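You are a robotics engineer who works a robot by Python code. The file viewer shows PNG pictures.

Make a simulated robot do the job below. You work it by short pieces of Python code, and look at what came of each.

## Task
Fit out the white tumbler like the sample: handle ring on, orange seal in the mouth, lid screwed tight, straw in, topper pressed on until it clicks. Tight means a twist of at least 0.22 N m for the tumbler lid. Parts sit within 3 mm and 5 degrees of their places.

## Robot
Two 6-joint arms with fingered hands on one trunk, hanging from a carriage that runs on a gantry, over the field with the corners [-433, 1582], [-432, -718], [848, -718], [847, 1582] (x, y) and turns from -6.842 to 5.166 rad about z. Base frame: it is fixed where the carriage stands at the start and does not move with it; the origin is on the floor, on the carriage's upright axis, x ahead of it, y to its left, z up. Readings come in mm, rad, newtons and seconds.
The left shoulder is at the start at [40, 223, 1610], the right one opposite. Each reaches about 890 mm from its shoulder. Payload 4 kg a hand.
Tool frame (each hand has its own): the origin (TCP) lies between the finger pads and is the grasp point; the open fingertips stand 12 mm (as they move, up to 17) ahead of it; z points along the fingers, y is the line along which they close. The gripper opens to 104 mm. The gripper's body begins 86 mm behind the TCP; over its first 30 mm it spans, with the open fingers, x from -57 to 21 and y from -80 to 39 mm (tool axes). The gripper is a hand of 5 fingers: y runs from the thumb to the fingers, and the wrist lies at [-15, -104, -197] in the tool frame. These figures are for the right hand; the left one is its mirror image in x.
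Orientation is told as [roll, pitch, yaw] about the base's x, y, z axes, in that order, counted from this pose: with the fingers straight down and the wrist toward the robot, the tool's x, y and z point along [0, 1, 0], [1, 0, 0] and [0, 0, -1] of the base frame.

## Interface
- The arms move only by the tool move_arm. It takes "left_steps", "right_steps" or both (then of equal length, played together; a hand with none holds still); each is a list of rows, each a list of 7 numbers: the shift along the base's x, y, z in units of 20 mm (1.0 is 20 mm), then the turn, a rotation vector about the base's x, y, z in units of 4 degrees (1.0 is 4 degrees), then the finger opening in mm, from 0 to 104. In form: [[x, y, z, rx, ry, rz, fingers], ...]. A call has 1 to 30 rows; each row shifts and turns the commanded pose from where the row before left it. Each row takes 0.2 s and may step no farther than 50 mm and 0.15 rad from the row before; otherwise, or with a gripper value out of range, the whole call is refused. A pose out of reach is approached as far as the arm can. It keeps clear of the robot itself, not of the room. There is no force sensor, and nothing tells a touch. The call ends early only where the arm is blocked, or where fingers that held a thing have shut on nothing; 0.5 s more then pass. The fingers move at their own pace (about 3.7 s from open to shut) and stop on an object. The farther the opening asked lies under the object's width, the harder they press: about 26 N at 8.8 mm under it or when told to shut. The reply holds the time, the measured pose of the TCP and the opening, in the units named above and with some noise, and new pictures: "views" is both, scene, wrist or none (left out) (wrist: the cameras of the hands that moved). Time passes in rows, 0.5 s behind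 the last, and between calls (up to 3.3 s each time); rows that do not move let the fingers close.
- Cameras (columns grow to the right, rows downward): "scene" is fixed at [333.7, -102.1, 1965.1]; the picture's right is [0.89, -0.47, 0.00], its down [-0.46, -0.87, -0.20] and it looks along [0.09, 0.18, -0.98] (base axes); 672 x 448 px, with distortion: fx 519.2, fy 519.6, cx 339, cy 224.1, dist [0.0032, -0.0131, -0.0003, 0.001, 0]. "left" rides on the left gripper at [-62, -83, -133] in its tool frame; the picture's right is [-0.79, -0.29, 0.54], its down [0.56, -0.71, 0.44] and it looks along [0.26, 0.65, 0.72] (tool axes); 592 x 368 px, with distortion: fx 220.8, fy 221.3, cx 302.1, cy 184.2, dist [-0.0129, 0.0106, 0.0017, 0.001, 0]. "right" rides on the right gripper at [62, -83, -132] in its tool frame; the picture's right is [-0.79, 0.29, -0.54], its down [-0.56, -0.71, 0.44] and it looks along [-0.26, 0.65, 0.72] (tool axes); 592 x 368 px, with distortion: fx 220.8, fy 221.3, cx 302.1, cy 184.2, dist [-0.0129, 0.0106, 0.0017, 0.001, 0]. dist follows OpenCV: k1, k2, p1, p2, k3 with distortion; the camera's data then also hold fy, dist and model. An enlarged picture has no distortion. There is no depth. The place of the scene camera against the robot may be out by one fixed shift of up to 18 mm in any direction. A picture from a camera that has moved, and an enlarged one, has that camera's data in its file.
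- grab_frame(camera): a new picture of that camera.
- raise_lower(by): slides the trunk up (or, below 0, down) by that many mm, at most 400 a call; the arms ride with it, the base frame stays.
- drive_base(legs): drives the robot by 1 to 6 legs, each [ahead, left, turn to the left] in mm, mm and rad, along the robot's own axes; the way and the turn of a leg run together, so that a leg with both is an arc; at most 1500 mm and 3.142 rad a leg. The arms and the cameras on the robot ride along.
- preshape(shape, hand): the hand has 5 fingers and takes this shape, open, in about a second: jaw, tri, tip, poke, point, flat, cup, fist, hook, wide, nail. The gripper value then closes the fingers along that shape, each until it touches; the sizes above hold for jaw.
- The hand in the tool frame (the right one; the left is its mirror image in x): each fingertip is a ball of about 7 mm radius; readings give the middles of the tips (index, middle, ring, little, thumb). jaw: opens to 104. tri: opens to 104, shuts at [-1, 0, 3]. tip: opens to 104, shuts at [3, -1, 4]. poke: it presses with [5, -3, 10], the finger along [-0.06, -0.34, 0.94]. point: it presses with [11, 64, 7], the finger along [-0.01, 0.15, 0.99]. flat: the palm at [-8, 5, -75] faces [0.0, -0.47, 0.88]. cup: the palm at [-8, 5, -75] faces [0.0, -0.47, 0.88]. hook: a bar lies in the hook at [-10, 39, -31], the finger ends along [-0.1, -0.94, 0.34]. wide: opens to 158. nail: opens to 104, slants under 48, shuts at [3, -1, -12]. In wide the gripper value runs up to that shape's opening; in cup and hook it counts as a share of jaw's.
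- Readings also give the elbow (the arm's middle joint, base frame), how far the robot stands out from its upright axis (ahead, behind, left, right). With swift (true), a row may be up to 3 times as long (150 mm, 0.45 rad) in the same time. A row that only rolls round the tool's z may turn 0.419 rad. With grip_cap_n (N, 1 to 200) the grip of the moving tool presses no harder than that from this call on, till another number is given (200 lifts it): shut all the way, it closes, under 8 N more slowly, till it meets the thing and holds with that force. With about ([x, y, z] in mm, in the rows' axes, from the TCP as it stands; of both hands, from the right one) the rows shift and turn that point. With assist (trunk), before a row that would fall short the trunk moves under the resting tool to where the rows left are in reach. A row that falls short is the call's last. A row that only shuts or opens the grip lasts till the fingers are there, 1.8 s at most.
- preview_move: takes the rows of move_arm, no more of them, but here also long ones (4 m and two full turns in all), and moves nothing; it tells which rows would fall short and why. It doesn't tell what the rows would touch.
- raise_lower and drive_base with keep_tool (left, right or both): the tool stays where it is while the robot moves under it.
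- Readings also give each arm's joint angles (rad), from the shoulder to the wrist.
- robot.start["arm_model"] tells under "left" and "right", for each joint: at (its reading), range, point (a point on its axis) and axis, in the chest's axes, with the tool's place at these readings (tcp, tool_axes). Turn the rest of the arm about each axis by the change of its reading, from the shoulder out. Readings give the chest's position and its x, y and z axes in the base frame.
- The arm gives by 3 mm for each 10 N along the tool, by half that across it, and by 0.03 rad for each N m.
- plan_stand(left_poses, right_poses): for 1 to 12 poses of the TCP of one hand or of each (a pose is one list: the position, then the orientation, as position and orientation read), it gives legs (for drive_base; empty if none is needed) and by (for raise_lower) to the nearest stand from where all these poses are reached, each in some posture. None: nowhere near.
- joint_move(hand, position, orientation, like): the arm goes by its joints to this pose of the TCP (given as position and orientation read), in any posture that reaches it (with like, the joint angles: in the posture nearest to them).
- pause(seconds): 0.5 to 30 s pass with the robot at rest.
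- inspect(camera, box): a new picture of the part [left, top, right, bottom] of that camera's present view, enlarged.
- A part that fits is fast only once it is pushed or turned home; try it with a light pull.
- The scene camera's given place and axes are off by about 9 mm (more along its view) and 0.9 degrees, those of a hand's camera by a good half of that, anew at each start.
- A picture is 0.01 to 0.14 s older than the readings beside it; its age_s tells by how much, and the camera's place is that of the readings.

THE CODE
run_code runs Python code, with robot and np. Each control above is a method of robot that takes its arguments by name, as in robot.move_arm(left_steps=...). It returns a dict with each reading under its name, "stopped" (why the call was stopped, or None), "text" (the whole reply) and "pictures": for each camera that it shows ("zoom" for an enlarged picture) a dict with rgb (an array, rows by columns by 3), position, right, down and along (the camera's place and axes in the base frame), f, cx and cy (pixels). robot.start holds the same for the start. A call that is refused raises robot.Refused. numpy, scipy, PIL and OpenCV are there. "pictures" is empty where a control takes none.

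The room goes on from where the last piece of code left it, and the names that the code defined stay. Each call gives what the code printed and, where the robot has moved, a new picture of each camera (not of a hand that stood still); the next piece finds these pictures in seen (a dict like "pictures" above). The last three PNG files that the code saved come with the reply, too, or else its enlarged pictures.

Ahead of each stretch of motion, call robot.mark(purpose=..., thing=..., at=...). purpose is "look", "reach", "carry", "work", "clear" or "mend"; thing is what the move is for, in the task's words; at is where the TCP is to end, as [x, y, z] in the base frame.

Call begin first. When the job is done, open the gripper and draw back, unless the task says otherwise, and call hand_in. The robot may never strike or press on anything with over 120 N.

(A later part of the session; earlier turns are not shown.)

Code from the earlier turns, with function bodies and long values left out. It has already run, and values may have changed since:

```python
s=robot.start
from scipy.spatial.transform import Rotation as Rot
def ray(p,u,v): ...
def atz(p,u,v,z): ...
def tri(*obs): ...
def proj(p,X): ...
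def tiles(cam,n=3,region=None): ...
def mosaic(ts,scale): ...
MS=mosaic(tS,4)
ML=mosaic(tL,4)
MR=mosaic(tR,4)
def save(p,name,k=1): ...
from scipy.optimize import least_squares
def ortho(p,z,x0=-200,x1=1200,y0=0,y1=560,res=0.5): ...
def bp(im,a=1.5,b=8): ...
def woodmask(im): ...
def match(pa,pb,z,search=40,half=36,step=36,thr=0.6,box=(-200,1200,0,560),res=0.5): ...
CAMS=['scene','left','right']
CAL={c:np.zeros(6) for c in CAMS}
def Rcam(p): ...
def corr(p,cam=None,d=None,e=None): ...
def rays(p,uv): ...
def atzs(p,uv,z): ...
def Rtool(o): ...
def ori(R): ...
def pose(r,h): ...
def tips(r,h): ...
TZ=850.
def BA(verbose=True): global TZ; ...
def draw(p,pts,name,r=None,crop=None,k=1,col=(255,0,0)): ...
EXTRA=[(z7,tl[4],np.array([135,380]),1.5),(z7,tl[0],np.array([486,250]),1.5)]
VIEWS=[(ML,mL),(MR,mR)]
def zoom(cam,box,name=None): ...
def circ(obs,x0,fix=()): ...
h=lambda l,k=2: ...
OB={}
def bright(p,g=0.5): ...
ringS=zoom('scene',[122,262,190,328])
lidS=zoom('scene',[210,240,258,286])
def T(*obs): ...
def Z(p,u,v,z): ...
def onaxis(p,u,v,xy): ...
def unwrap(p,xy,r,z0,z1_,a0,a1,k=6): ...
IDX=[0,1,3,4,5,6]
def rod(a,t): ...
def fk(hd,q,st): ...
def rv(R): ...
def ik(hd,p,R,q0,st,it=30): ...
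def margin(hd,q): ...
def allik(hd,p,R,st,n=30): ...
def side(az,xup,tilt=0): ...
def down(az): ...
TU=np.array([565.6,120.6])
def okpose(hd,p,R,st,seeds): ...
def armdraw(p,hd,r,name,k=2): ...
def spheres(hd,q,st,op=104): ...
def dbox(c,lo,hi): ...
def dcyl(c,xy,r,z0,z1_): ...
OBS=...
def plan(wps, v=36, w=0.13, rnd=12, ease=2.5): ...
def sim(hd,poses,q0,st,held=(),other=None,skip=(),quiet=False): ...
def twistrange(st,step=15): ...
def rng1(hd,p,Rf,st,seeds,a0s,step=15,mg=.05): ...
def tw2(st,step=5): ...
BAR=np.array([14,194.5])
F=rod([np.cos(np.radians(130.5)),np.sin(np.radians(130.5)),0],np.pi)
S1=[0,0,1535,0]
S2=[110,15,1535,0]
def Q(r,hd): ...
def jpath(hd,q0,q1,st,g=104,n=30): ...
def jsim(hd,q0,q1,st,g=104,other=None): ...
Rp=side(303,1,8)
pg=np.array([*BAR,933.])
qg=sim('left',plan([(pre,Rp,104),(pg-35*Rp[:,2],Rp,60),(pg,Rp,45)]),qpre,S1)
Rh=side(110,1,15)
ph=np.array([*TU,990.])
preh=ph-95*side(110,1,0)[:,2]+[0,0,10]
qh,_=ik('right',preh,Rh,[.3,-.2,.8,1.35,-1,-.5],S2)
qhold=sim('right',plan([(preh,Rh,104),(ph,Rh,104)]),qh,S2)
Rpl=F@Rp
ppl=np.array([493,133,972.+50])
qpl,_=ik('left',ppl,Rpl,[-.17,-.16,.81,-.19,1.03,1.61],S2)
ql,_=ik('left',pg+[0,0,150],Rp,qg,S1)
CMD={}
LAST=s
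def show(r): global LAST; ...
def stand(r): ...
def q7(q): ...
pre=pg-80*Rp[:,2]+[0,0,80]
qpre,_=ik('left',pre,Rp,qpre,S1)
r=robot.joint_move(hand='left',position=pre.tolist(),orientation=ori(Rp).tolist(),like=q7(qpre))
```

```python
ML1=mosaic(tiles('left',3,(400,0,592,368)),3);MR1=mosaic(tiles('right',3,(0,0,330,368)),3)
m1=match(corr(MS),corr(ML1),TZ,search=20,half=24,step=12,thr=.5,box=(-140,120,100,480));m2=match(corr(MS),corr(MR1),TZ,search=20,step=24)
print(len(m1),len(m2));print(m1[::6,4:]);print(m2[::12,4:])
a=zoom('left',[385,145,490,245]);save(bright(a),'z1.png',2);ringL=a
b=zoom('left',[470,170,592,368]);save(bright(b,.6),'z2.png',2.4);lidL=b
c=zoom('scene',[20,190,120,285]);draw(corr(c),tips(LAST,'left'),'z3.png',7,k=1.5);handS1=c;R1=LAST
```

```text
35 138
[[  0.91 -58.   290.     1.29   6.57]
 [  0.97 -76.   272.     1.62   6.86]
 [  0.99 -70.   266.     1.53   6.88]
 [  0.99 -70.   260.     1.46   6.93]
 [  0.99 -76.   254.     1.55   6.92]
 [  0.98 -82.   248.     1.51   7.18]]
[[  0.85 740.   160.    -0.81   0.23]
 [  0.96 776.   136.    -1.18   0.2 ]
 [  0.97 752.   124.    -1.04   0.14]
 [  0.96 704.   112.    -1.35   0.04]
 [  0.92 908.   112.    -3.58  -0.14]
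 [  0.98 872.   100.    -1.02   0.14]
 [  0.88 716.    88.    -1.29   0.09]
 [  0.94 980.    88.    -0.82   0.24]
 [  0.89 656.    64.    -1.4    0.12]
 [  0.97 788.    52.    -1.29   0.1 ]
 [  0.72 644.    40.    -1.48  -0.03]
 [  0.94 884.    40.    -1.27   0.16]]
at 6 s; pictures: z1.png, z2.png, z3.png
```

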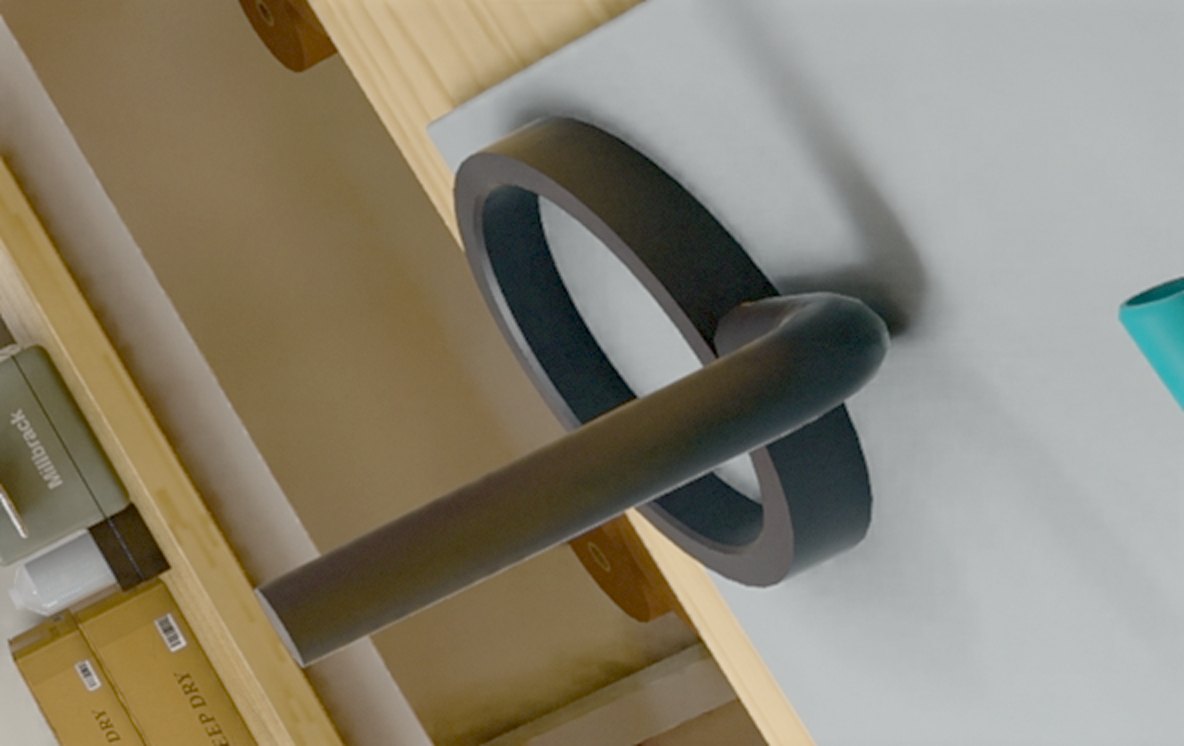

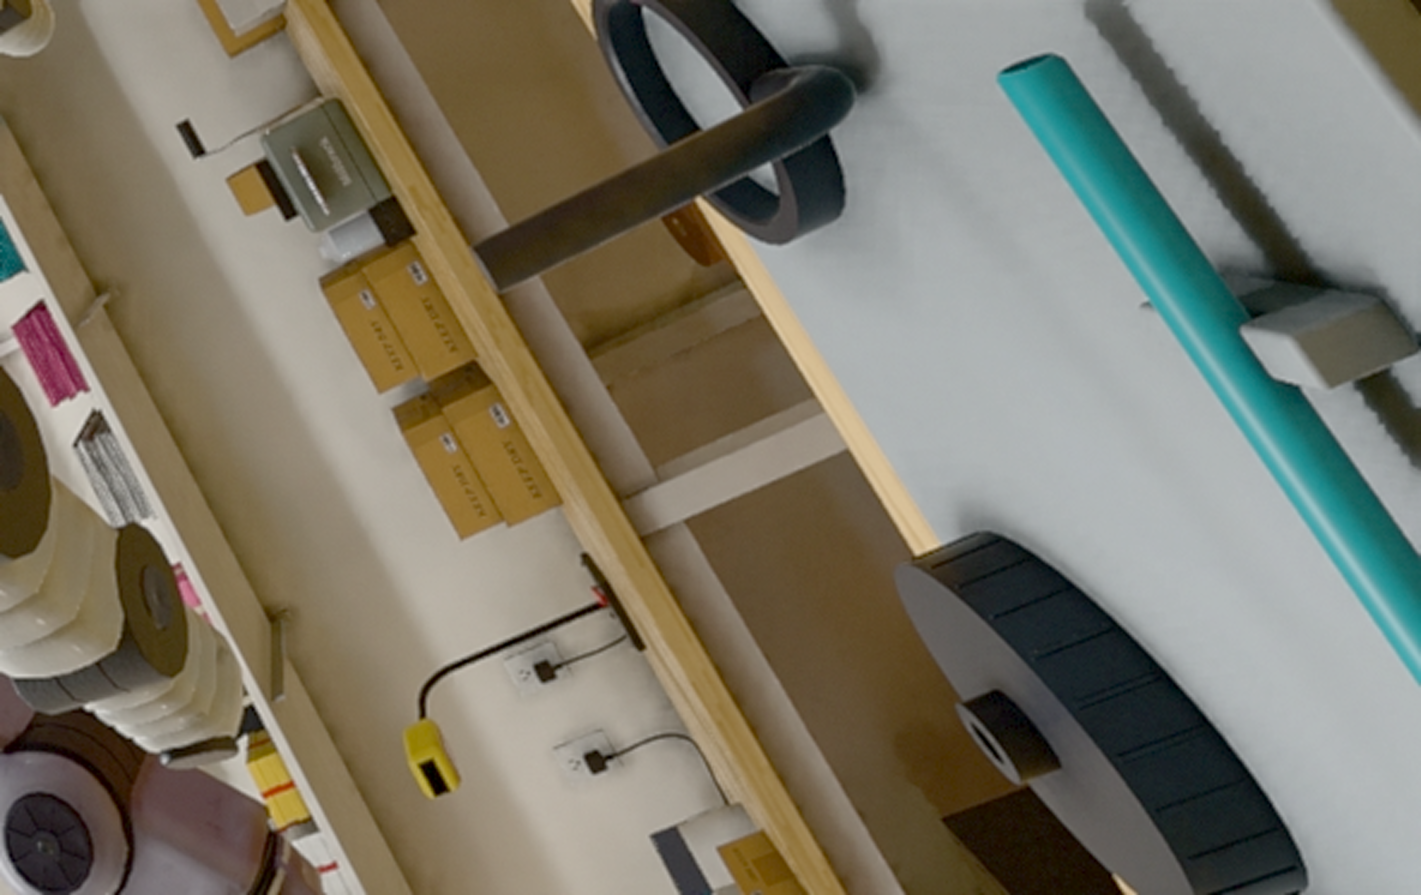

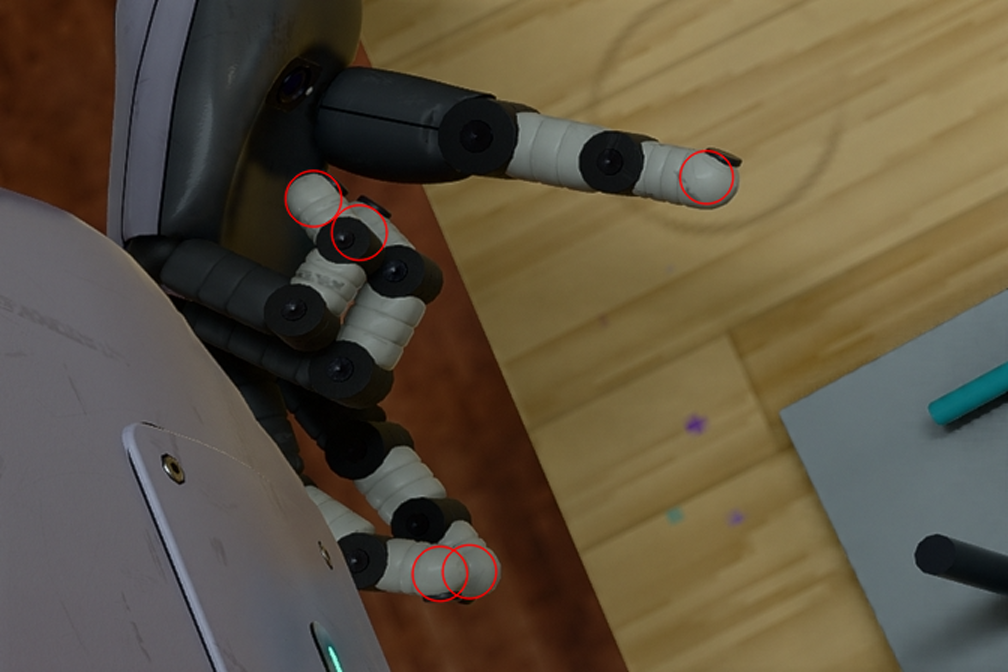

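```python
tl=tips(R1,'left')
for i,uv in[(4,(710,180)),(3,(314,198)),(0,(472,572)),(1,(440,570))]: EXTRA.append((handS1,tl[i],h(uv,1.5),1.0))
EXTRA=[(p,X,uv,(3 if i in(5,9) else sg)) for i,(p,X,uv,sg) in enumerate(EXTRA)]
VIEWS+=[(ML1,m1),(MR1,m2)];BA()
ringL['e']=lidL['e']=ML1['e']
def report():
    print('bar top',T((ringS,164.5,43.5),(ringL,140,313.5)))
    print('mat corner',T((ringL,213.5,63.5),(MS,365/.6,812/.6)))
    print('ring top',circ([(ringS,h([(459,580),(740,294),(998,560),(720,838),(545,375),(915,760)])),(ringL,h([(454,200),(480,153),(600,212),(700,335),(793,540),(765,587),(660,540),(505,340)]))],[16,120,874,41.5]))
    print('ring bot',circ([(ringS,h([(1022,550),(990,690),(900,795),(985,420)])),(ringL,h([(560,117),(680,185),(770,285),(872,500),(850,420)]))],[16,120,862,41.5]))
    print('lid top',circ([(lidS,h([(277,460),(660,80),(1018,450),(640,820),(385,195),(915,705)])),(lidL,h([(895,572),(985,616),(1080,722),(1160,840),(960,700)],2.4))],[188,124,882,40.3]))
    print('lid bot',circ([(lidS,h([(1052,480),(1020,620),(890,770),(760,835)])),(lidL,h([(985,532),(1100,606),(1200,712),(1300,862)],2.4))],[188,124,862,40.3]))
    print('hole',T((lidS,313.3,217),(lidL,989/2.4,745/2.4)))
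    print('straw end',T((handS1,936/1.5,414/1.5),(lidL,1027/2.4,64/2.4)))
    print('rim',circ(OB['rim'],[570,119,1055,35]))
report()
```

```text
scene [-4.76  8.41 -2.75  0.2  -0.38  0.15] +- [2.33 1.92 1.47 0.1  0.12 0.06]
left [ 0.14 -3.7  -3.01 -0.31 -0.04 -0.43] +- [0.63 0.51 0.54 0.09 0.1  0.09]
right [-4.05 -5.32  7.17 -0.08  0.13  0.38] +- [0.66 0.58 0.87 0.07 0.08 0.09]
TZ 862.4808347304646 0.6762876589747799 res [0.08, 0.13, 0.11, 0.13]
extra [array([ 0.9, -0.5]), array([-0.3, -0.4]), array([-0.2, -0.5]), array([ 0.4, -0.1]), array([0.4, 0.2]), array([-0.2, -1.2]), array([0.5, 0.9]), array([ 0.1, -0. ]), array([-0.5, -0.7]), array([ 0.4, -1.3]), array([-0.2, -1.2]), array([ 0.5, -0.4]), array([-0.1, -0.6]), array([0.5, 0.5])]
e [array([ 0.03, -0.54,  0.38, -0.05,  0.01,  0.01]), array([-0.04,  0.27, -0.3 , -0.02, -0.01,  0.  ]), array([-0.2 ,  0.47, -0.37,  0.03, -0.01,  0.02])]
bar top (array([ 14.87, 193.12, 956.68]), [0.007258959013431843, 0.007258959013481047])
mat corner (array([-30.08,  64.43, 869.12]), [0.4012919387113121, 0.40129193871129765])
ring top (array([ 17.31, 119.32, 882.07,  41.53]), 0.79)
ring bot (array([ 17.05, 118.61, 870.24,  41.33]), 0.21)
lid top (array([187.58, 122.92, 892.07,  40.35]), 1.51)
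lid bot (array([188.18, 122.42, 870.26,  39.31]), 0.33)
hole (array([188.37, 123.58, 901.89]), [0.1773932464266592, 0.1773932464265953])
straw end (array([  8.55, 254.  , 882.04]), [0.22472069939400283, 0.22472069939397465])
rim (array([ 563.68,  121.05, 1061.06,   33.45]), 0.35)
at 6 s; pictures: none, as the robot has not moved
```

```python
a=zoom('left',[470,20,592,130]);save(bright(a,.7),'z1.png',2);matL=a
b=zoom('left',[375,90,450,175]);save(bright(b,.7),'z2.png',2);corL=b
c=zoom('scene',[110,325,190,385]);save(c,'z3.png',2);corS=c
print(ML1['position'],pose(R1,'left')[0]+pose(R1,'left')[1]@[-62,-83,-133]);print(pose(R1,'left')[1].T@Rcam(ML1));print(pose(s,'left')[1].T@Rcam(ML));print(pose(R1,'left')[1].T@(ML1['position']-pose(R1,'left')[0]),pose(s,'left')[1].T@(ML['position']-pose(s,'left')[0]),rv(pose(R1,'left')[1].T@Rcam(ML1)@(pose(s,'left')[1].T@Rcam(ML)).T)*1000)
```

```text
[-36.4 421.7 981.8] [-35.8  424.15 981.48]
[[-0.79  0.56  0.26]
 [-0.29 -0.71  0.65]
 [ 0.54  0.43  0.72]]
[[-0.79  0.56  0.26]
 [-0.29 -0.71  0.64]
 [ 0.54  0.43  0.72]]
[ -61.45  -81.16 -131.34] [ -63.02  -82.7  -132.42] [-0.17 -3.44  1.1 ]
at 6 s; pictures: z1.png, z2.png, z3.png
```

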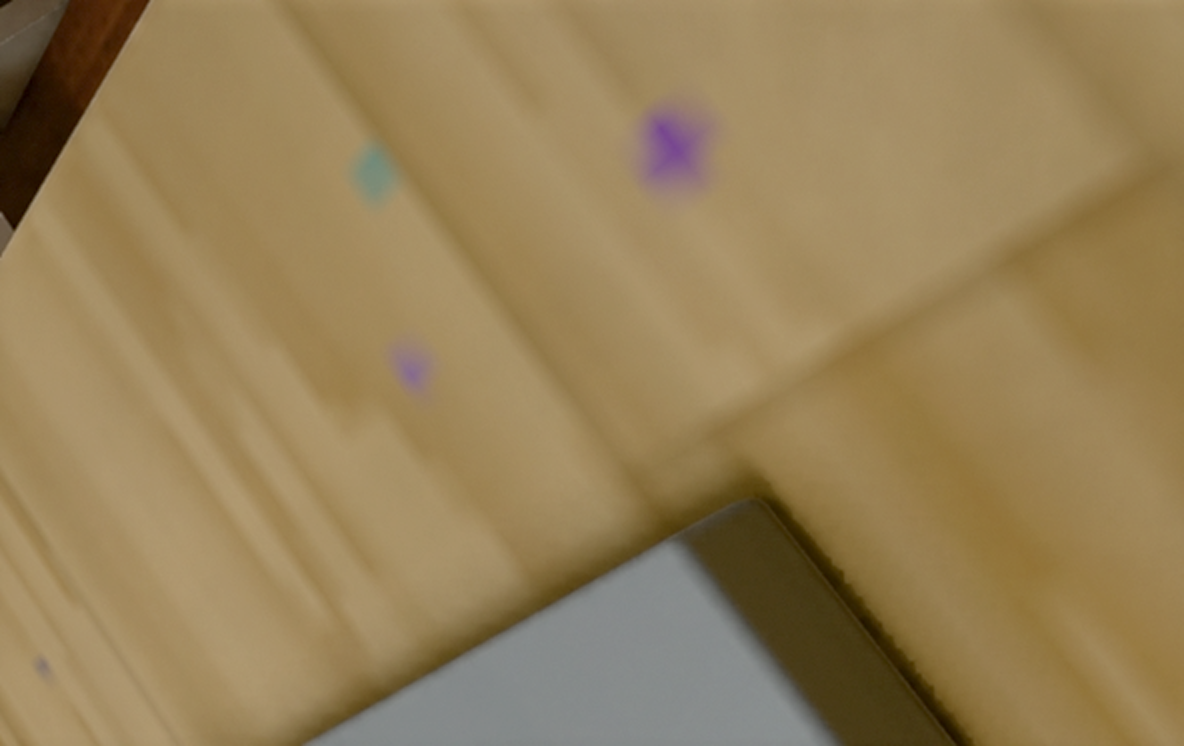

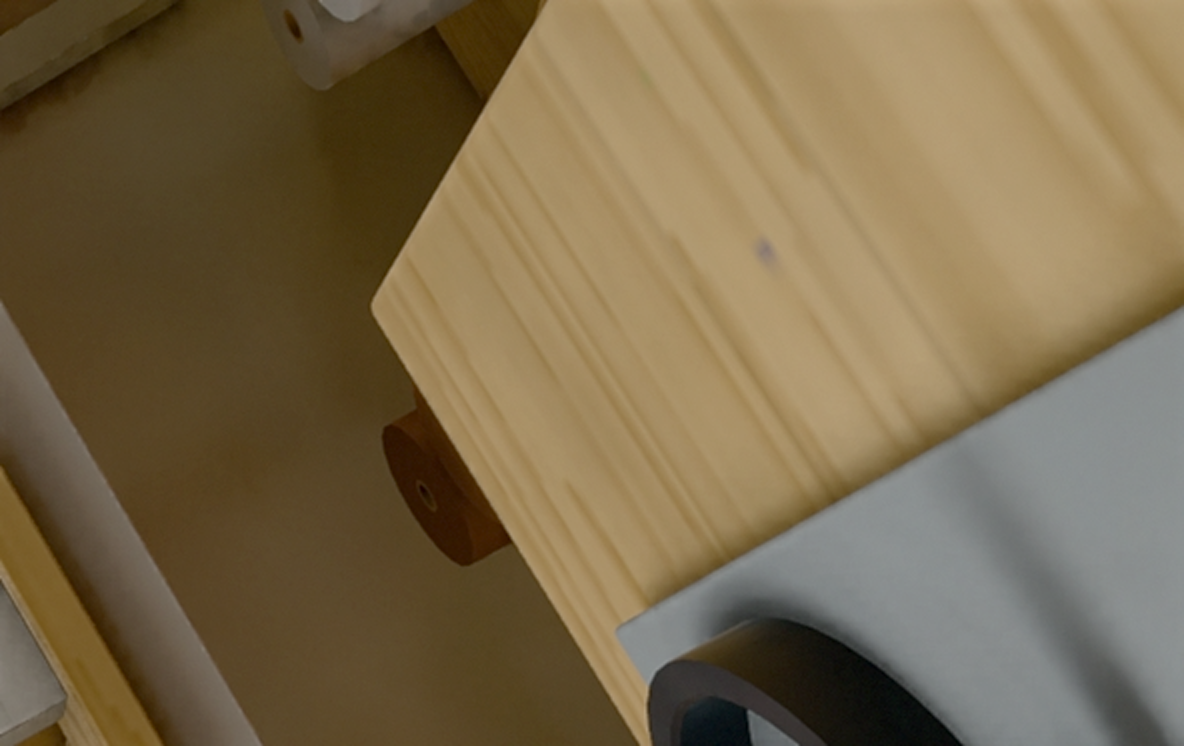

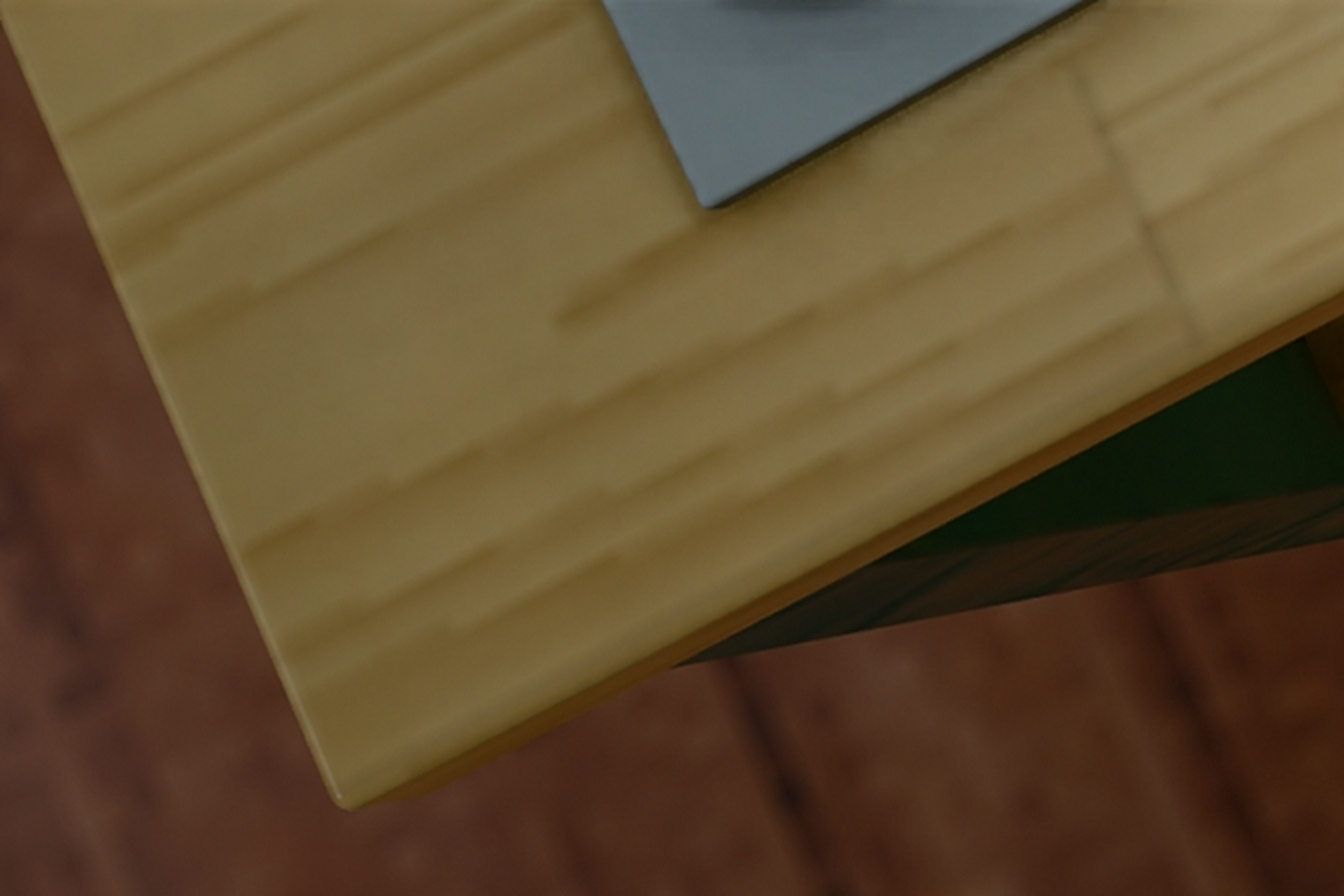

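```python
print(matL['position'],ML1['position'],seen['left']['position'],ringL['position']);print(MR['position'],MR1['position'],seen['right']['position'],Rcam(MR)[:,2]*1000,Rcam(MR1)[:,2]*1000)
def toM(p,M,u,v): return proj(M,p['position']+rays(p,[u,v])[0]*300)[0]
add=[np.r_[toM(ringS,MS,83.8,277.3),toM(corL,ML1,382.8,125.8),1,0,0,0,0]]*6+[np.r_[toM(corS,MS,170,401),toM(corL,ML1,185.3,152.8),1,0,0,0,0]]*2
for r_ in (add[0],add[-1]): print(T((MS,*r_[:2]),(ML1,*r_[2:4])))
VIEWS[2]=(ML1,np.vstack([m1,add]))
import inspect as _i
def BA(verbose=True):
    global TZ
    n=len(VIEWS)
    sig=np.r_[9,9,12,[.01]*3,3,3,5,[.0055]*3,3,3,5,[.0055]*3,100,np.tile([.6,.6,.6,.0015,.0015,.0015],n)]
    w=[np.ones(len(m)) for _,m in VIEWS]
    def parts(x):
        x=x*sig;cal={c:x[6*i:6*i+6] for i,c in enumerate(CAMS)};z=850+x[18]
        S=corr(MS,d=cal['scene']);rs=[]
        for k,(p,m) in enumerate(VIEWS):
            q=corr(p,d=cal[p['cam']],e=x[19+6*k:25+6*k]);X=atzs(S,m[:,:2],z)
            rs.append((proj(q,X)-m[:,2:4])/q['f']*((X-q['position'])@q['along'])[:,None])
        ex=[]
        for p,X,uv,sg in EXTRA:
            q=corr(p,d=cal[p['cam']],e=np.zeros(6));ex.append((proj(q,X)[0]-uv)/q['f']*((X-q['position'])@q['along'])/sg)
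        return rs,ex
    def f(x):
        rs,ex=parts(x)
        return np.concatenate([x]+[(r*ww[:,None]/0.3*min(1,np.sqrt(40/len(r)))).ravel() for r,ww in zip(rs,w)]+ex)
    x=np.zeros(len(sig))
    for it in range(6):
        sol=least_squares(f,x);x=sol.x
        rs,ex=parts(x);c=[3,2,1,.6,.6,.6][it]
        w=[1/np.sqrt(1+(np.linalg.norm(r,axis=1)/c)**4) for r in rs]
    X=x*sig;sd=np.sqrt(np.diag(np.linalg.inv(sol.jac.T@sol.jac)))*sig
    for i,c in enumerate(CAMS): CAL[c]=X[6*i:6*i+6]
    for k,(p,m) in enumerate(VIEWS): p['e']=X[19+6*k:25+6*k]
    TZ=850+X[18]
    if verbose:
        u=np.r_[1,1,1,57.3,57.3,57.3]
        for i,c in enumerate(CAMS): print(c,CAL[c]*u,'+-',sd[6*i:6*i+6]*u)
        print('TZ',TZ,sd[18],'res',[round(float(np.median(np.linalg.norm(r,axis=1))),2) for r in rs]);print('extra',[e.round(1).tolist() for e in ex])
        print('e',[(p['e']*u).round(2).tolist() for p,_ in VIEWS])
def corr(p,cam=None,d=None,e=None):
    cam=cam or p['cam']
    d=CAL[cam] if d is None else d
    if e is None:
        e=np.zeros(6)
        for v,_ in VIEWS:
            if v['cam']==cam and 'e' in v and np.abs(v['position']-p['position']).max()<.01: e=v['e']
    d=d+e
    R=Rcam(p);R2=R@Rot.from_rotvec(d[3:]).as_matrix()
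    q=dict(p);q['position']=p['position']+R@d[:3];q['right'],q['down'],q['along']=R2.T
    return q
BA();report()
mc=T((handS1,781/1.5,411/1.5),(matL,338,269));print(mc,onaxis(matL,379,249,mc[0][:2]))
print('bar low',onaxis(ringL,380,193,(14.9,193)))
```

```text
[-36.4 421.7 981.8] [-36.4 421.7 981.8] [-36.4 421.7 981.8] [-36.4 421.7 981.8]
[ 536.6   -6.1 1113.2] [ 537.8   -6.1 1039.6] [ 537.8   -6.1 1039.6] [ 648.12 -256.31 -717.11] [ 646.88 -257.7  -717.73]
(array([-65.11, 165.57, 862.29]), [0.08949902040788286, 0.08949902040792197])
(array([-109.89,   14.77,  861.09]), [0.09926683530204089, 0.09926683530201842])
scene [-4.5   8.88 -2.54  0.23 -0.39  0.14] +- [1.95 1.51 1.47 0.08 0.1  0.06]
left [ 0.31 -3.88 -3.26 -0.38 -0.11 -0.42] +- [0.61 0.51 0.54 0.08 0.08 0.09]
right [-3.97 -5.47  6.97 -0.09  0.11  0.37] +- [0.66 0.59 0.92 0.07 0.08 0.09]
TZ 862.7124340237324 0.7157446122362892 res [0.07, 0.1, 0.12, 0.1]
extra [[0.9, -0.5], [-0.3, -0.4], [-0.1, -0.5], [0.5, -0.1], [0.5, 0.1], [-0.2, -1.3], [0.5, 1.0], [0.1, 0.0], [-0.5, -0.6], [0.4, -1.3], [-0.2, -1.2], [0.4, -0.5], [-0.2, -0.6], [0.4, 0.5]]
e [[-0.13, -0.22, 0.22, 0.03, 0.05, -0.03], [0.02, -0.56, 0.37, -0.04, 0.01, 0.02], [-0.03, 0.34, -0.4, -0.07, -0.07, 0.0], [-0.23, 0.4, -0.43, 0.03, -0.0, 0.01]]
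bar top (array([ 15.12, 193.  , 957.07]), [0.049016382447622825, 0.049016382447655174])
mat corner (array([-29.75,  64.34, 869.89]), [0.44713289722777344, 0.4471328972278373])
ring top (array([ 17.57, 119.25, 882.67,  41.63]), 0.82)
ring bot (array([ 17.33, 118.53, 870.69,  41.26]), 0.21)
lid top (array([187.81, 122.95, 892.61,  40.47]), 1.58)
lid bot (array([188.46, 122.5 , 870.73,  39.31]), 0.32)
hole (array([188.62, 123.6 , 902.42]), [0.3175165413469076, 0.31751654134693874])
straw end (array([  8.68, 253.98, 882.24]), [0.19610037626109286, 0.19610037626103527])
rim (array([ 563.72,  121.11, 1061.31,   33.43]), 0.29)
(array([-36.65, 281.24, 869.25]), [0.364082692638535, 0.3640826926385211]) [-36.71 281.23 863.04]
bar low [ 14.5  192.91 891.8 ]
at 6 s; pictures: none, as the robot has not moved
```

```python
TU=np.array([563.7,121.1]);BAR=np.array([14.9,193.]);RC=np.array([17.5,119.1])
OBS={'table':lambda c:dbox(c,(-109,13,0),(1188,529,863)),'mat':lambda c:dbox(c,(-37,64,0),(330,293,870)),'tumbler':lambda c:dcyl(c,TU,37,860,1062),'sample':lambda c:dcyl(c,(895,190),80,860,1165),
'lid':lambda c:min(dcyl(c,(188.3,123),41,860,892.5),dcyl(c,(188.3,123),9.5,860,902.5)),'straw':lambda c:dbox(c,(5,244,860),(265,270,888)),'topper':lambda c:dcyl(c,(302,420),13,860,885),'bar':lambda c:dcyl(c,BAR,6,860,957),'ring':lambda c:dcyl(c,RC,42,860,883),'seal':lambda c:dcyl(c,(457,308),30,860,869)}
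def rows(hd,poses):
    p0,R0=CMD[hd][:2];out=[]
    for p,R,g in poses:
        out.append([*((p-p0)/20).tolist(),*(np.degrees(rv(R@R0.T))/4).tolist(),float(np.clip(g,0,104))]);p0,R0=p,R
    return out
def run(left=None,right=None,**kw):
    d={k:list(v) for k,v in(('left',left),('right',right)) if v is not None}
    n=max(map(len,d.values()))
    for v in d.values(): v+=[v[-1]]*(n-len(v))
    for i in range(0,n,30):
        r=robot.move_arm(**{k+'_steps':rows(k,v[i:i+30]) for k,v in d.items()},**kw)
        if r['stopped']: print(r['text']);break
        for k,v in d.items(): CMD[k]=v[i:i+30][-1]
    show(r)
    for k in d:
        p,R=pose(r,k);print('  err',k,p-CMD[k][0],np.degrees(rv(R@CMD[k][1].T)),'tips',[r[k+'_fingertips'][i] for i in(0,1,4)])
    return r
def prev(left=None,right=None):
    d={k:list(v) for k,v in(('left',left),('right',right)) if v is not None}
    print(robot.preview_move(**{k+'_steps':rows(k,v) for k,v in d.items()})['text'])
CMD['left']=(pre,Rp,104)
Rp=side(307,1,7);pg=np.array([*BAR,937.])-1.5*Rp[:,2]
F=rod([np.cos(np.radians(131)),np.sin(np.radians(131)),0],np.pi)
ppl=np.array([*TU,1039.3])+F@(pg-[*RC,876.]);Rpl=F@Rp;print(ppl)
qpl,_=ik('left',ppl+[0,0,45],Rpl,qpl,S2)
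sim('left',plan([(ppl+[0,0,45],Rpl,12),(ppl,Rpl,40)]),qpl,S2,other=spheres('right',qhold,S2,74))
P=plan([CMD['left'],(pg-32*Rp[:,2]+[0,0,4],Rp,60),(pg,Rp,45)],v=16)
sim('left',P,Q(LAST,'left'),stand(LAST));prev(P)
r=run(P)
if not r['stopped']: r=run([(pg,Rp,0)]*2,grip_cap_n=20)
```

```text
[489.83 135.01 978.12]
left 3 rows; margin (0.2, 0, (-0.33, -0.2, 1.13, -0.29, 0.86, 1.66)) sv 0.25 maxdq 0.14 end [-0.23 -0.18  0.9  -0.23  0.98  1.61] 
    {'table': (28.1, 'wrist', 2), 'mat': (21.1, 'wrist', 2), 'tumbler': (14.9, 'mtip', 2), 'lid': (16.3, 'wrist2', 2), 'straw': (21.9, 'wrist', 2), 'other': (27.2, 'rtip/ttip', 0)}
left 10 rows; margin (0.23, 0, (-0.92, 0.56, 1.18, -1.15, 1.69, -1.19)) sv 0.27 maxdq 0.06 end [-0.64  0.34  0.87 -1.34  1.7  -1.24] 
    {'table': (8.0, 'cam', 9), 'straw': (42.8, 'thumb', 9), 'bar': (16.5, 'itip', 9), 'ring': (41.5, 'itip', 9)}
every row is in reach
left fingertips at the last pose, as now bent (base frame): [[-31.0, 158.0, 926.0], [-30.0, 154.0, 947.0], [-11.0, 239.0, 970.0], [-12.0, 245.0, 987.0], [63.0, 229.0, 937.0]]
t 8.7 stopped None chest [0.4, 0.2, 1536.3] [1.4, 1.4, 0.002]
  left [12.4, 193.1, 938.6] [1.448, -0.001, -2.491] open 45.8 q [-0.64  0.34  0.87 -1.33  1.7  -1.24]
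  right [618.9, -67.7, 906.2] [-0.001, 0.0, -0.001] open 103.6 q [ 0.64 -0.13  0.46  2.86  0.47 -2.89]
  err left [-1.6  -1.09  1.42] [-0.01  0.07  0.28] tips [[-9.5, 28.4, 3.9], [9.7, 30.0, 4.7], [-1.2, -31.2, 3.3]]
t 11.4 stopped None chest [0.4, 0.1, 1536.3] [1.4, 1.4, 0.002]
  left [12.4, 193.4, 938.8] [1.448, -0.001, -2.491] open 4.7 q [-0.64  0.34  0.88 -1.33  1.7  -1.24]
  right [619.0, -67.9, 906.3] [-0.001, 0.0, -0.001] open 103.6 q [ 0.64 -0.13  0.46  2.86  0.47 -2.89]
  err left [-1.6  -0.79  1.62] [-0.01  0.07  0.28] tips [[-6.5, 8.7, 4.0], [9.8, 8.7, 3.8], [-0.5, -10.6, 3.1]]
at 11 s; pictures: scene, left
```

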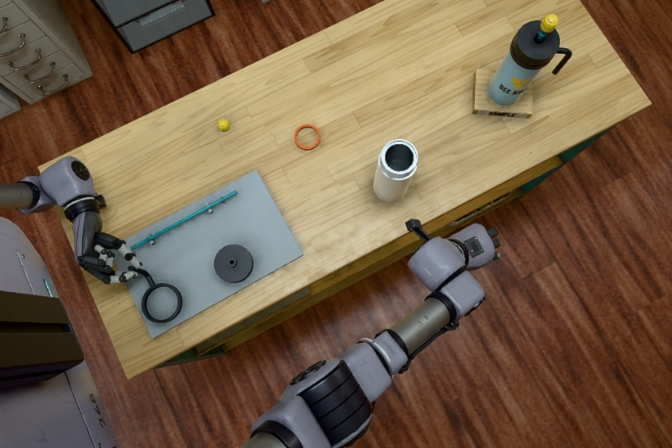

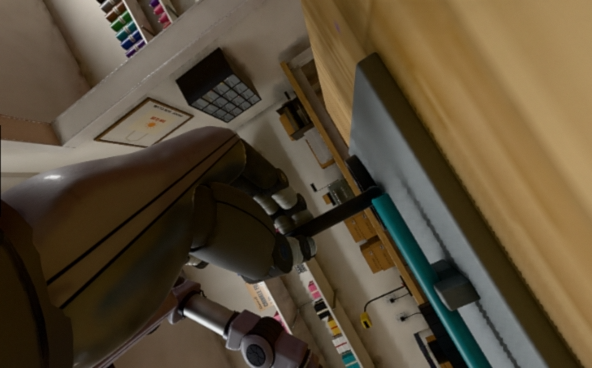

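```python
a=zoom('scene',[100,245,195,328]);q=corr(a);q['rgb']=bright(a,.6);draw(q,tips(LAST,'left'),'z1.png',7,k=2)
b=zoom('left',[250,150,400,280]);q=corr(b);q['rgb']=bright(b,.6);draw(q,tips(LAST,'left'),'z2.png',7,k=2)
c=zoom('scene',[115,255,160,290]);save(bright(c,.55),'z3.png',2)
print(b['position'],pose(LAST,'left')[0]+pose(LAST,'left')[1]@[-62.3,-82.7,-132.5])
```

```text
[ -5.  352.6 893.7] [ -6.1  354.17 893.12]
at 11 s; pictures: z1.png, z2.png, z3.png
```

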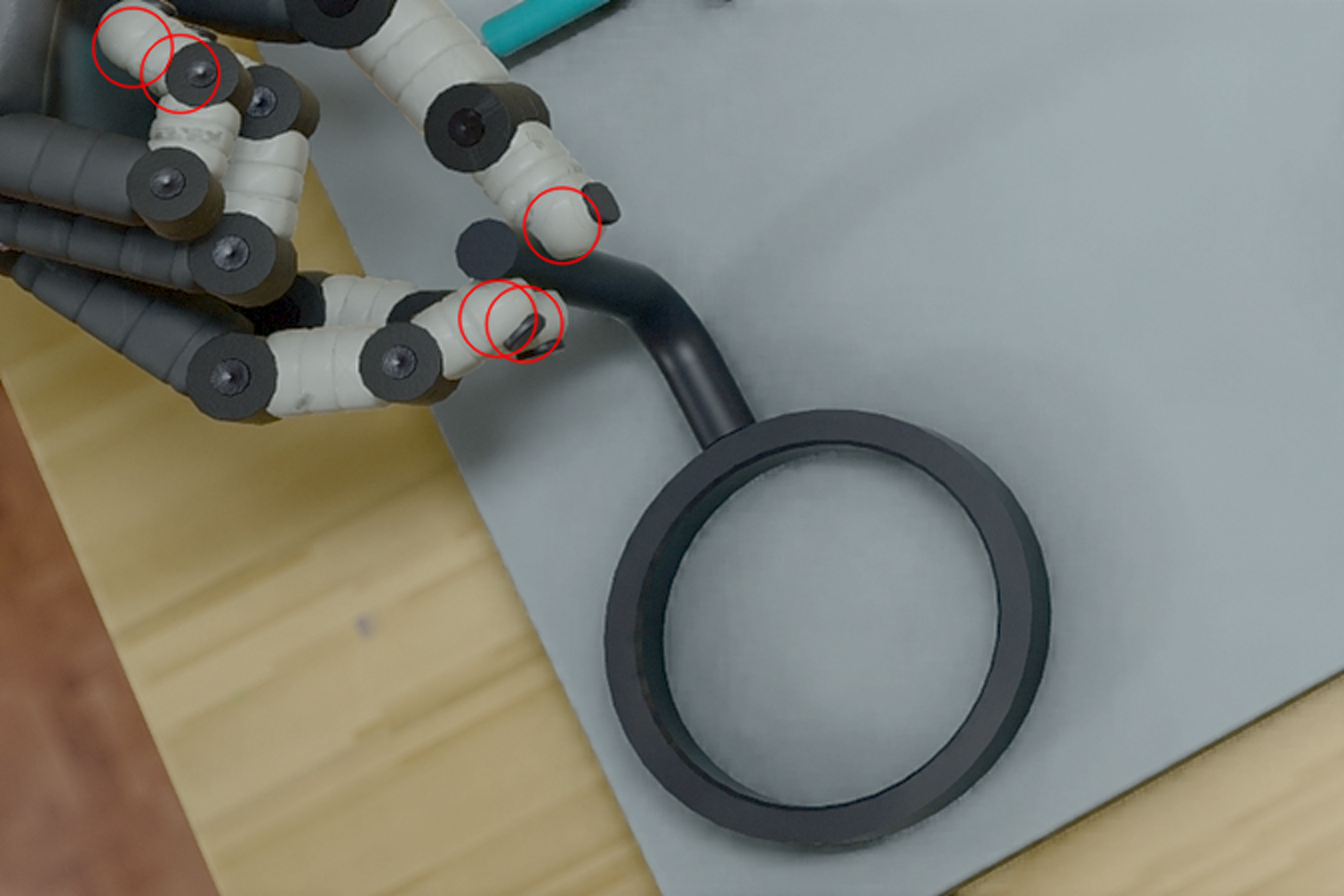

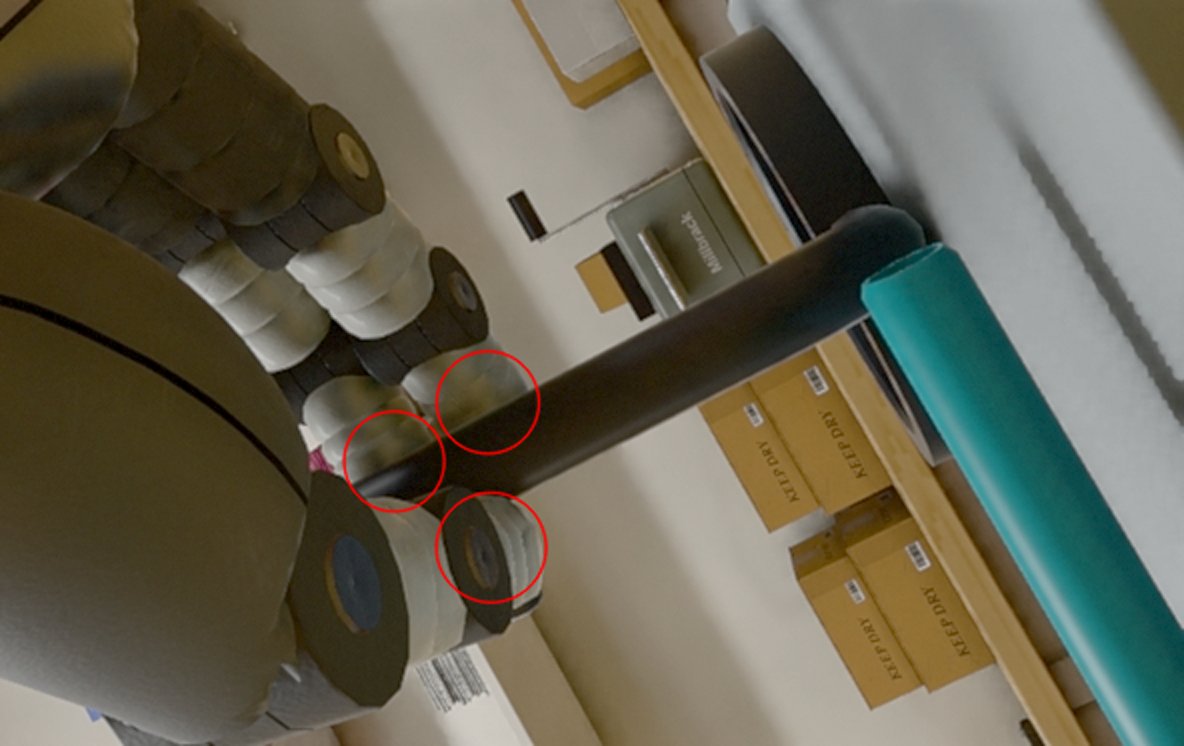

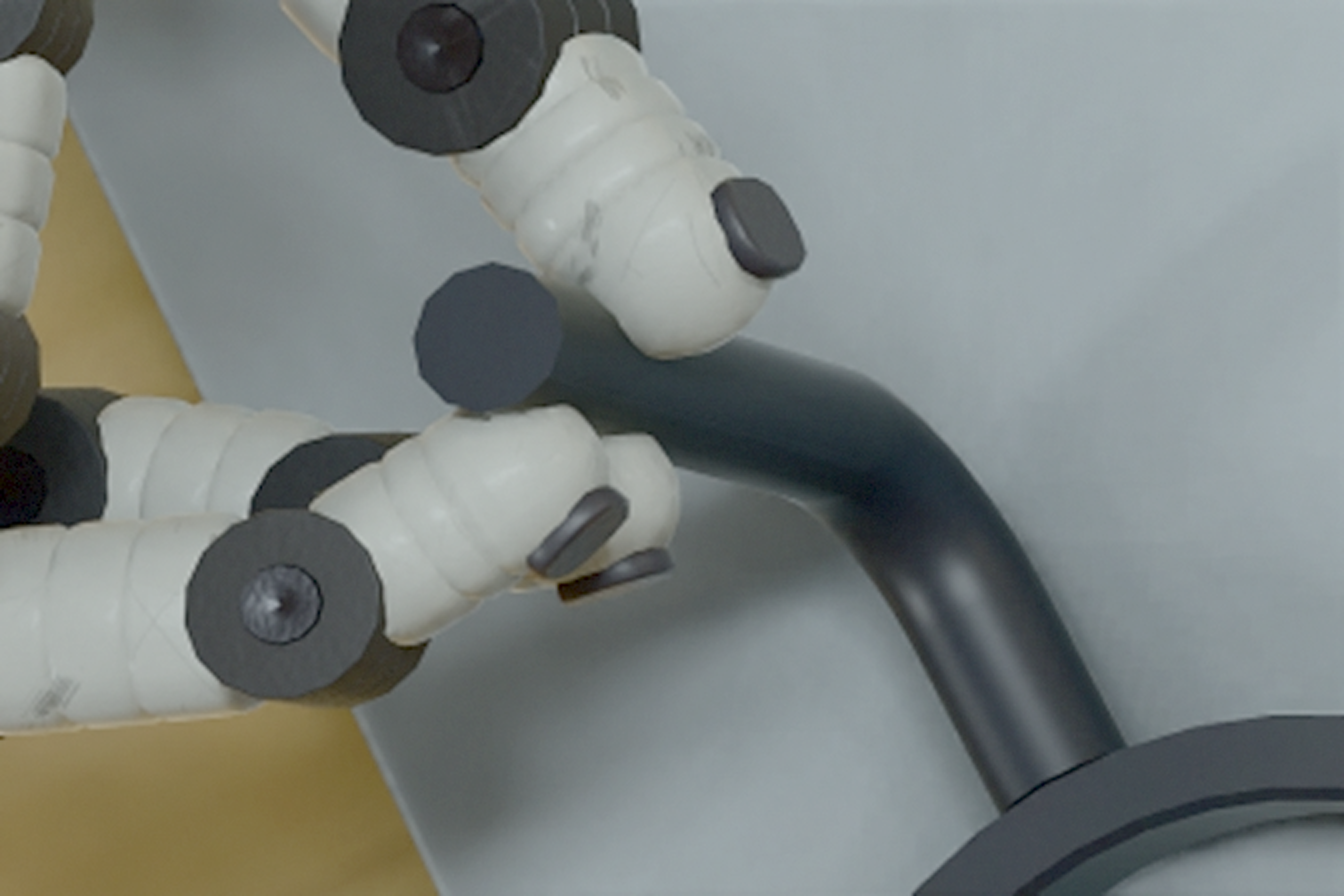

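```python
for k in('bar','ring'): OBS.pop(k,None)
pm,Rm=pose(LAST,'left')
heldring=[(Rm.T@(np.array([RC[0]+38*np.cos(t),RC[1]+38*np.sin(t),876])-pm),7) for t in np.linspace(0,2*np.pi,12,endpoint=False)]
drive=np.array([110,15,0.])
pend=ppl+[-45,10,55]-drive
st=stand(LAST)
qa,_=ik('left',pg+[20,0,90],Rp,Q(LAST,'left'),st);qb,_=ik('left',pend,Rpl,qpl,st);print(qa,qb)
wps=[(pg,Rp,0),(pg+[0,0,45],Rp,0)]
for t in np.linspace(0,1,7)[1:]:
    R=fk('left',qa+(qb-qa)*t,st)[1] if t<1 else Rpl
    p=(pg+[0,0,45])*(1-t)+pend*t+[0,0,42*np.sin(np.pi*t**.7)]
    wps.append((p,R,0))
P=plan(wps,v=24,w=.125,rnd=16)
sim('left',P,Q(LAST,'left'),st,held=heldring);sim('left',P[4:],Q(LAST,'left'),st,held=heldring);prev(P[:30])
```

```text
[-0.88  0.46  1.37 -1.17  1.58 -0.99] [-0.48 -0.2   1.29 -0.33  0.85  1.7 ]
left 31 rows; margin (0.2, 30, (-0.48, -0.2, 1.29, -0.33, 0.85, 1.7)) sv 0.29 maxdq 0.14 end [-0.48 -0.2   1.29 -0.33  0.85  1.7 ] 
    {'table': (13.8, 'held', 0), 'mat': (6.8, 'held', 0)}
left 27 rows; margin (0.2, 26, (-0.48, -0.2, 1.29, -0.33, 0.85, 1.7)) sv 0.35 maxdq 0.48 end [-0.48 -0.2   1.29 -0.33  0.85  1.7 ] 
    {}
left hand would fall short: row 30 (row 30: the arm would meet the robot's body; short by 4.0 mm and 0.035 rad; the last pose is in reach with the trunk moved by 50.0 mm; with assist the robot looks for a place from which the rows are in reach)
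left fingertips at the last pose, as now bent (base frame): [[339.0, 134.0, 1041.0], [340.0, 134.0, 1025.0], [285.0, 170.0, 1002.0], [282.0, 170.0, 985.0], [325.0, 121.0, 1034.0]]
at 11 s; pictures: scene
```

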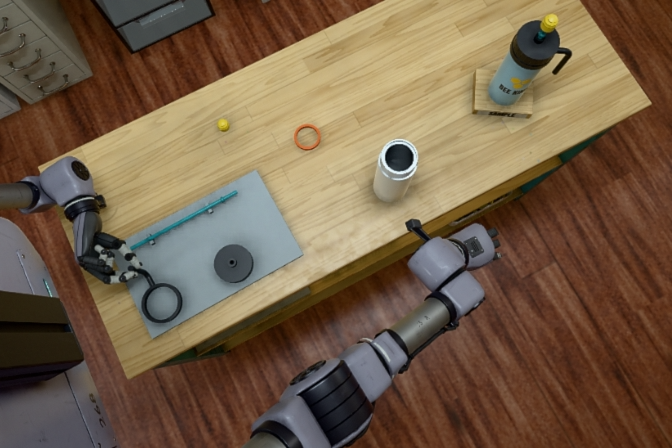

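```python
import re
def ptext(hd,poses): return robot.preview_move(**{hd+'_steps':rows(hd,poses)})['text'].split('\n')[0]
base=P[3:22:3];qs=sim('left',P[:22],Q(LAST,'left'),st,quiet=True)
for j1,j4 in[(-.6,1.3),(-.45,1.3),(-.3,1.0),(-.15,1.0),(0,1.0),(.15,1.0),(.3,.9),(-.2,1.8),(0,1.8),(.2,1.7)]:
    q1=np.array([j1,-.06,j4,-.4,1.0,1.3]);J2=np.arange(-.08,-.40,-.02)
    PP=base+jpath('left',qs,q1,st,0,6)[1:]+[(*fk('left',np.r_[j1,j2,q1[2:]],st)[:2],0) for j2 in J2]
    t=ptext('left',PP);m=re.search(r'rows? (\d+)',t)
    print(j1,j4,(round(J2[int(m.group(1))-len(base)-6],2) if m else None),t[:150])
```

```text
-0.6 1.3 -0.2 left hand would fall short: row 19, 20, 21, 22, 23, 24, 25, 26, 27, 28 (row 19: the arm would meet the robot's body; short by 8.0 mm and 0.035 rad; no
-0.45 1.3 -0.2 left hand would fall short: row 19, 20, 21, 22, 23, 24, 25, 26, 27, 28 (row 19: the arm would meet the robot's body; short by 5.0 mm and 0.017 rad; no
-0.3 1.0 -0.22 left hand would fall short: row 20, 21, 22, 23, 24, 25, 26, 27, 28 (row 20: the arm would meet the robot's body; short by 11.0 mm and 0.017 rad; anoth
-0.15 1.0 -0.22 left hand would fall short: row 20, 21, 22, 23, 24, 25, 26, 27, 28 (row 20: the arm would meet the robot's body; short by 9.0 mm and 0.017 rad; anothe
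0 1.0 -0.22 left hand would fall short: row 20, 21, 22, 23, 24, 25, 26, 27, 28 (row 20: the arm would meet the robot's body; short by 7.0 mm and 0.017 rad; anothe
0.15 1.0 -0.22 left hand would fall short: row 20, 21, 22, 23, 24, 25, 26, 27, 28 (row 20: the arm would meet the robot's body; short by 8.0 mm and 0.017 rad; anothe
0.3 0.9 -0.22 left hand would fall short: row 20, 21, 22, 23, 24, 25, 26, 27, 28 (row 20: the arm would meet the robot's body; short by 10.0 mm and 0.017 rad; anoth
-0.2 1.8 -0.24 left hand would fall short: row 21, 22, 23, 24, 25, 26, 27, 28 (row 21: the arm would meet the robot's body; short by 5.0 mm and 0.035 rad; the last p
0 1.8 -0.24 left hand would fall short: row 21, 22, 23, 24, 25, 26, 27, 28 (row 21: the arm would meet the robot's body; short by 5.0 mm and 0.035 rad; the last p
0.2 1.7 -0.24 left hand would fall short: row 21, 22, 23, 24, 25, 26, 27, 28 (row 21: the arm would meet the robot's body; short by 5.0 mm and 0.035 rad; the last p
at 11 s; pictures: scene
```

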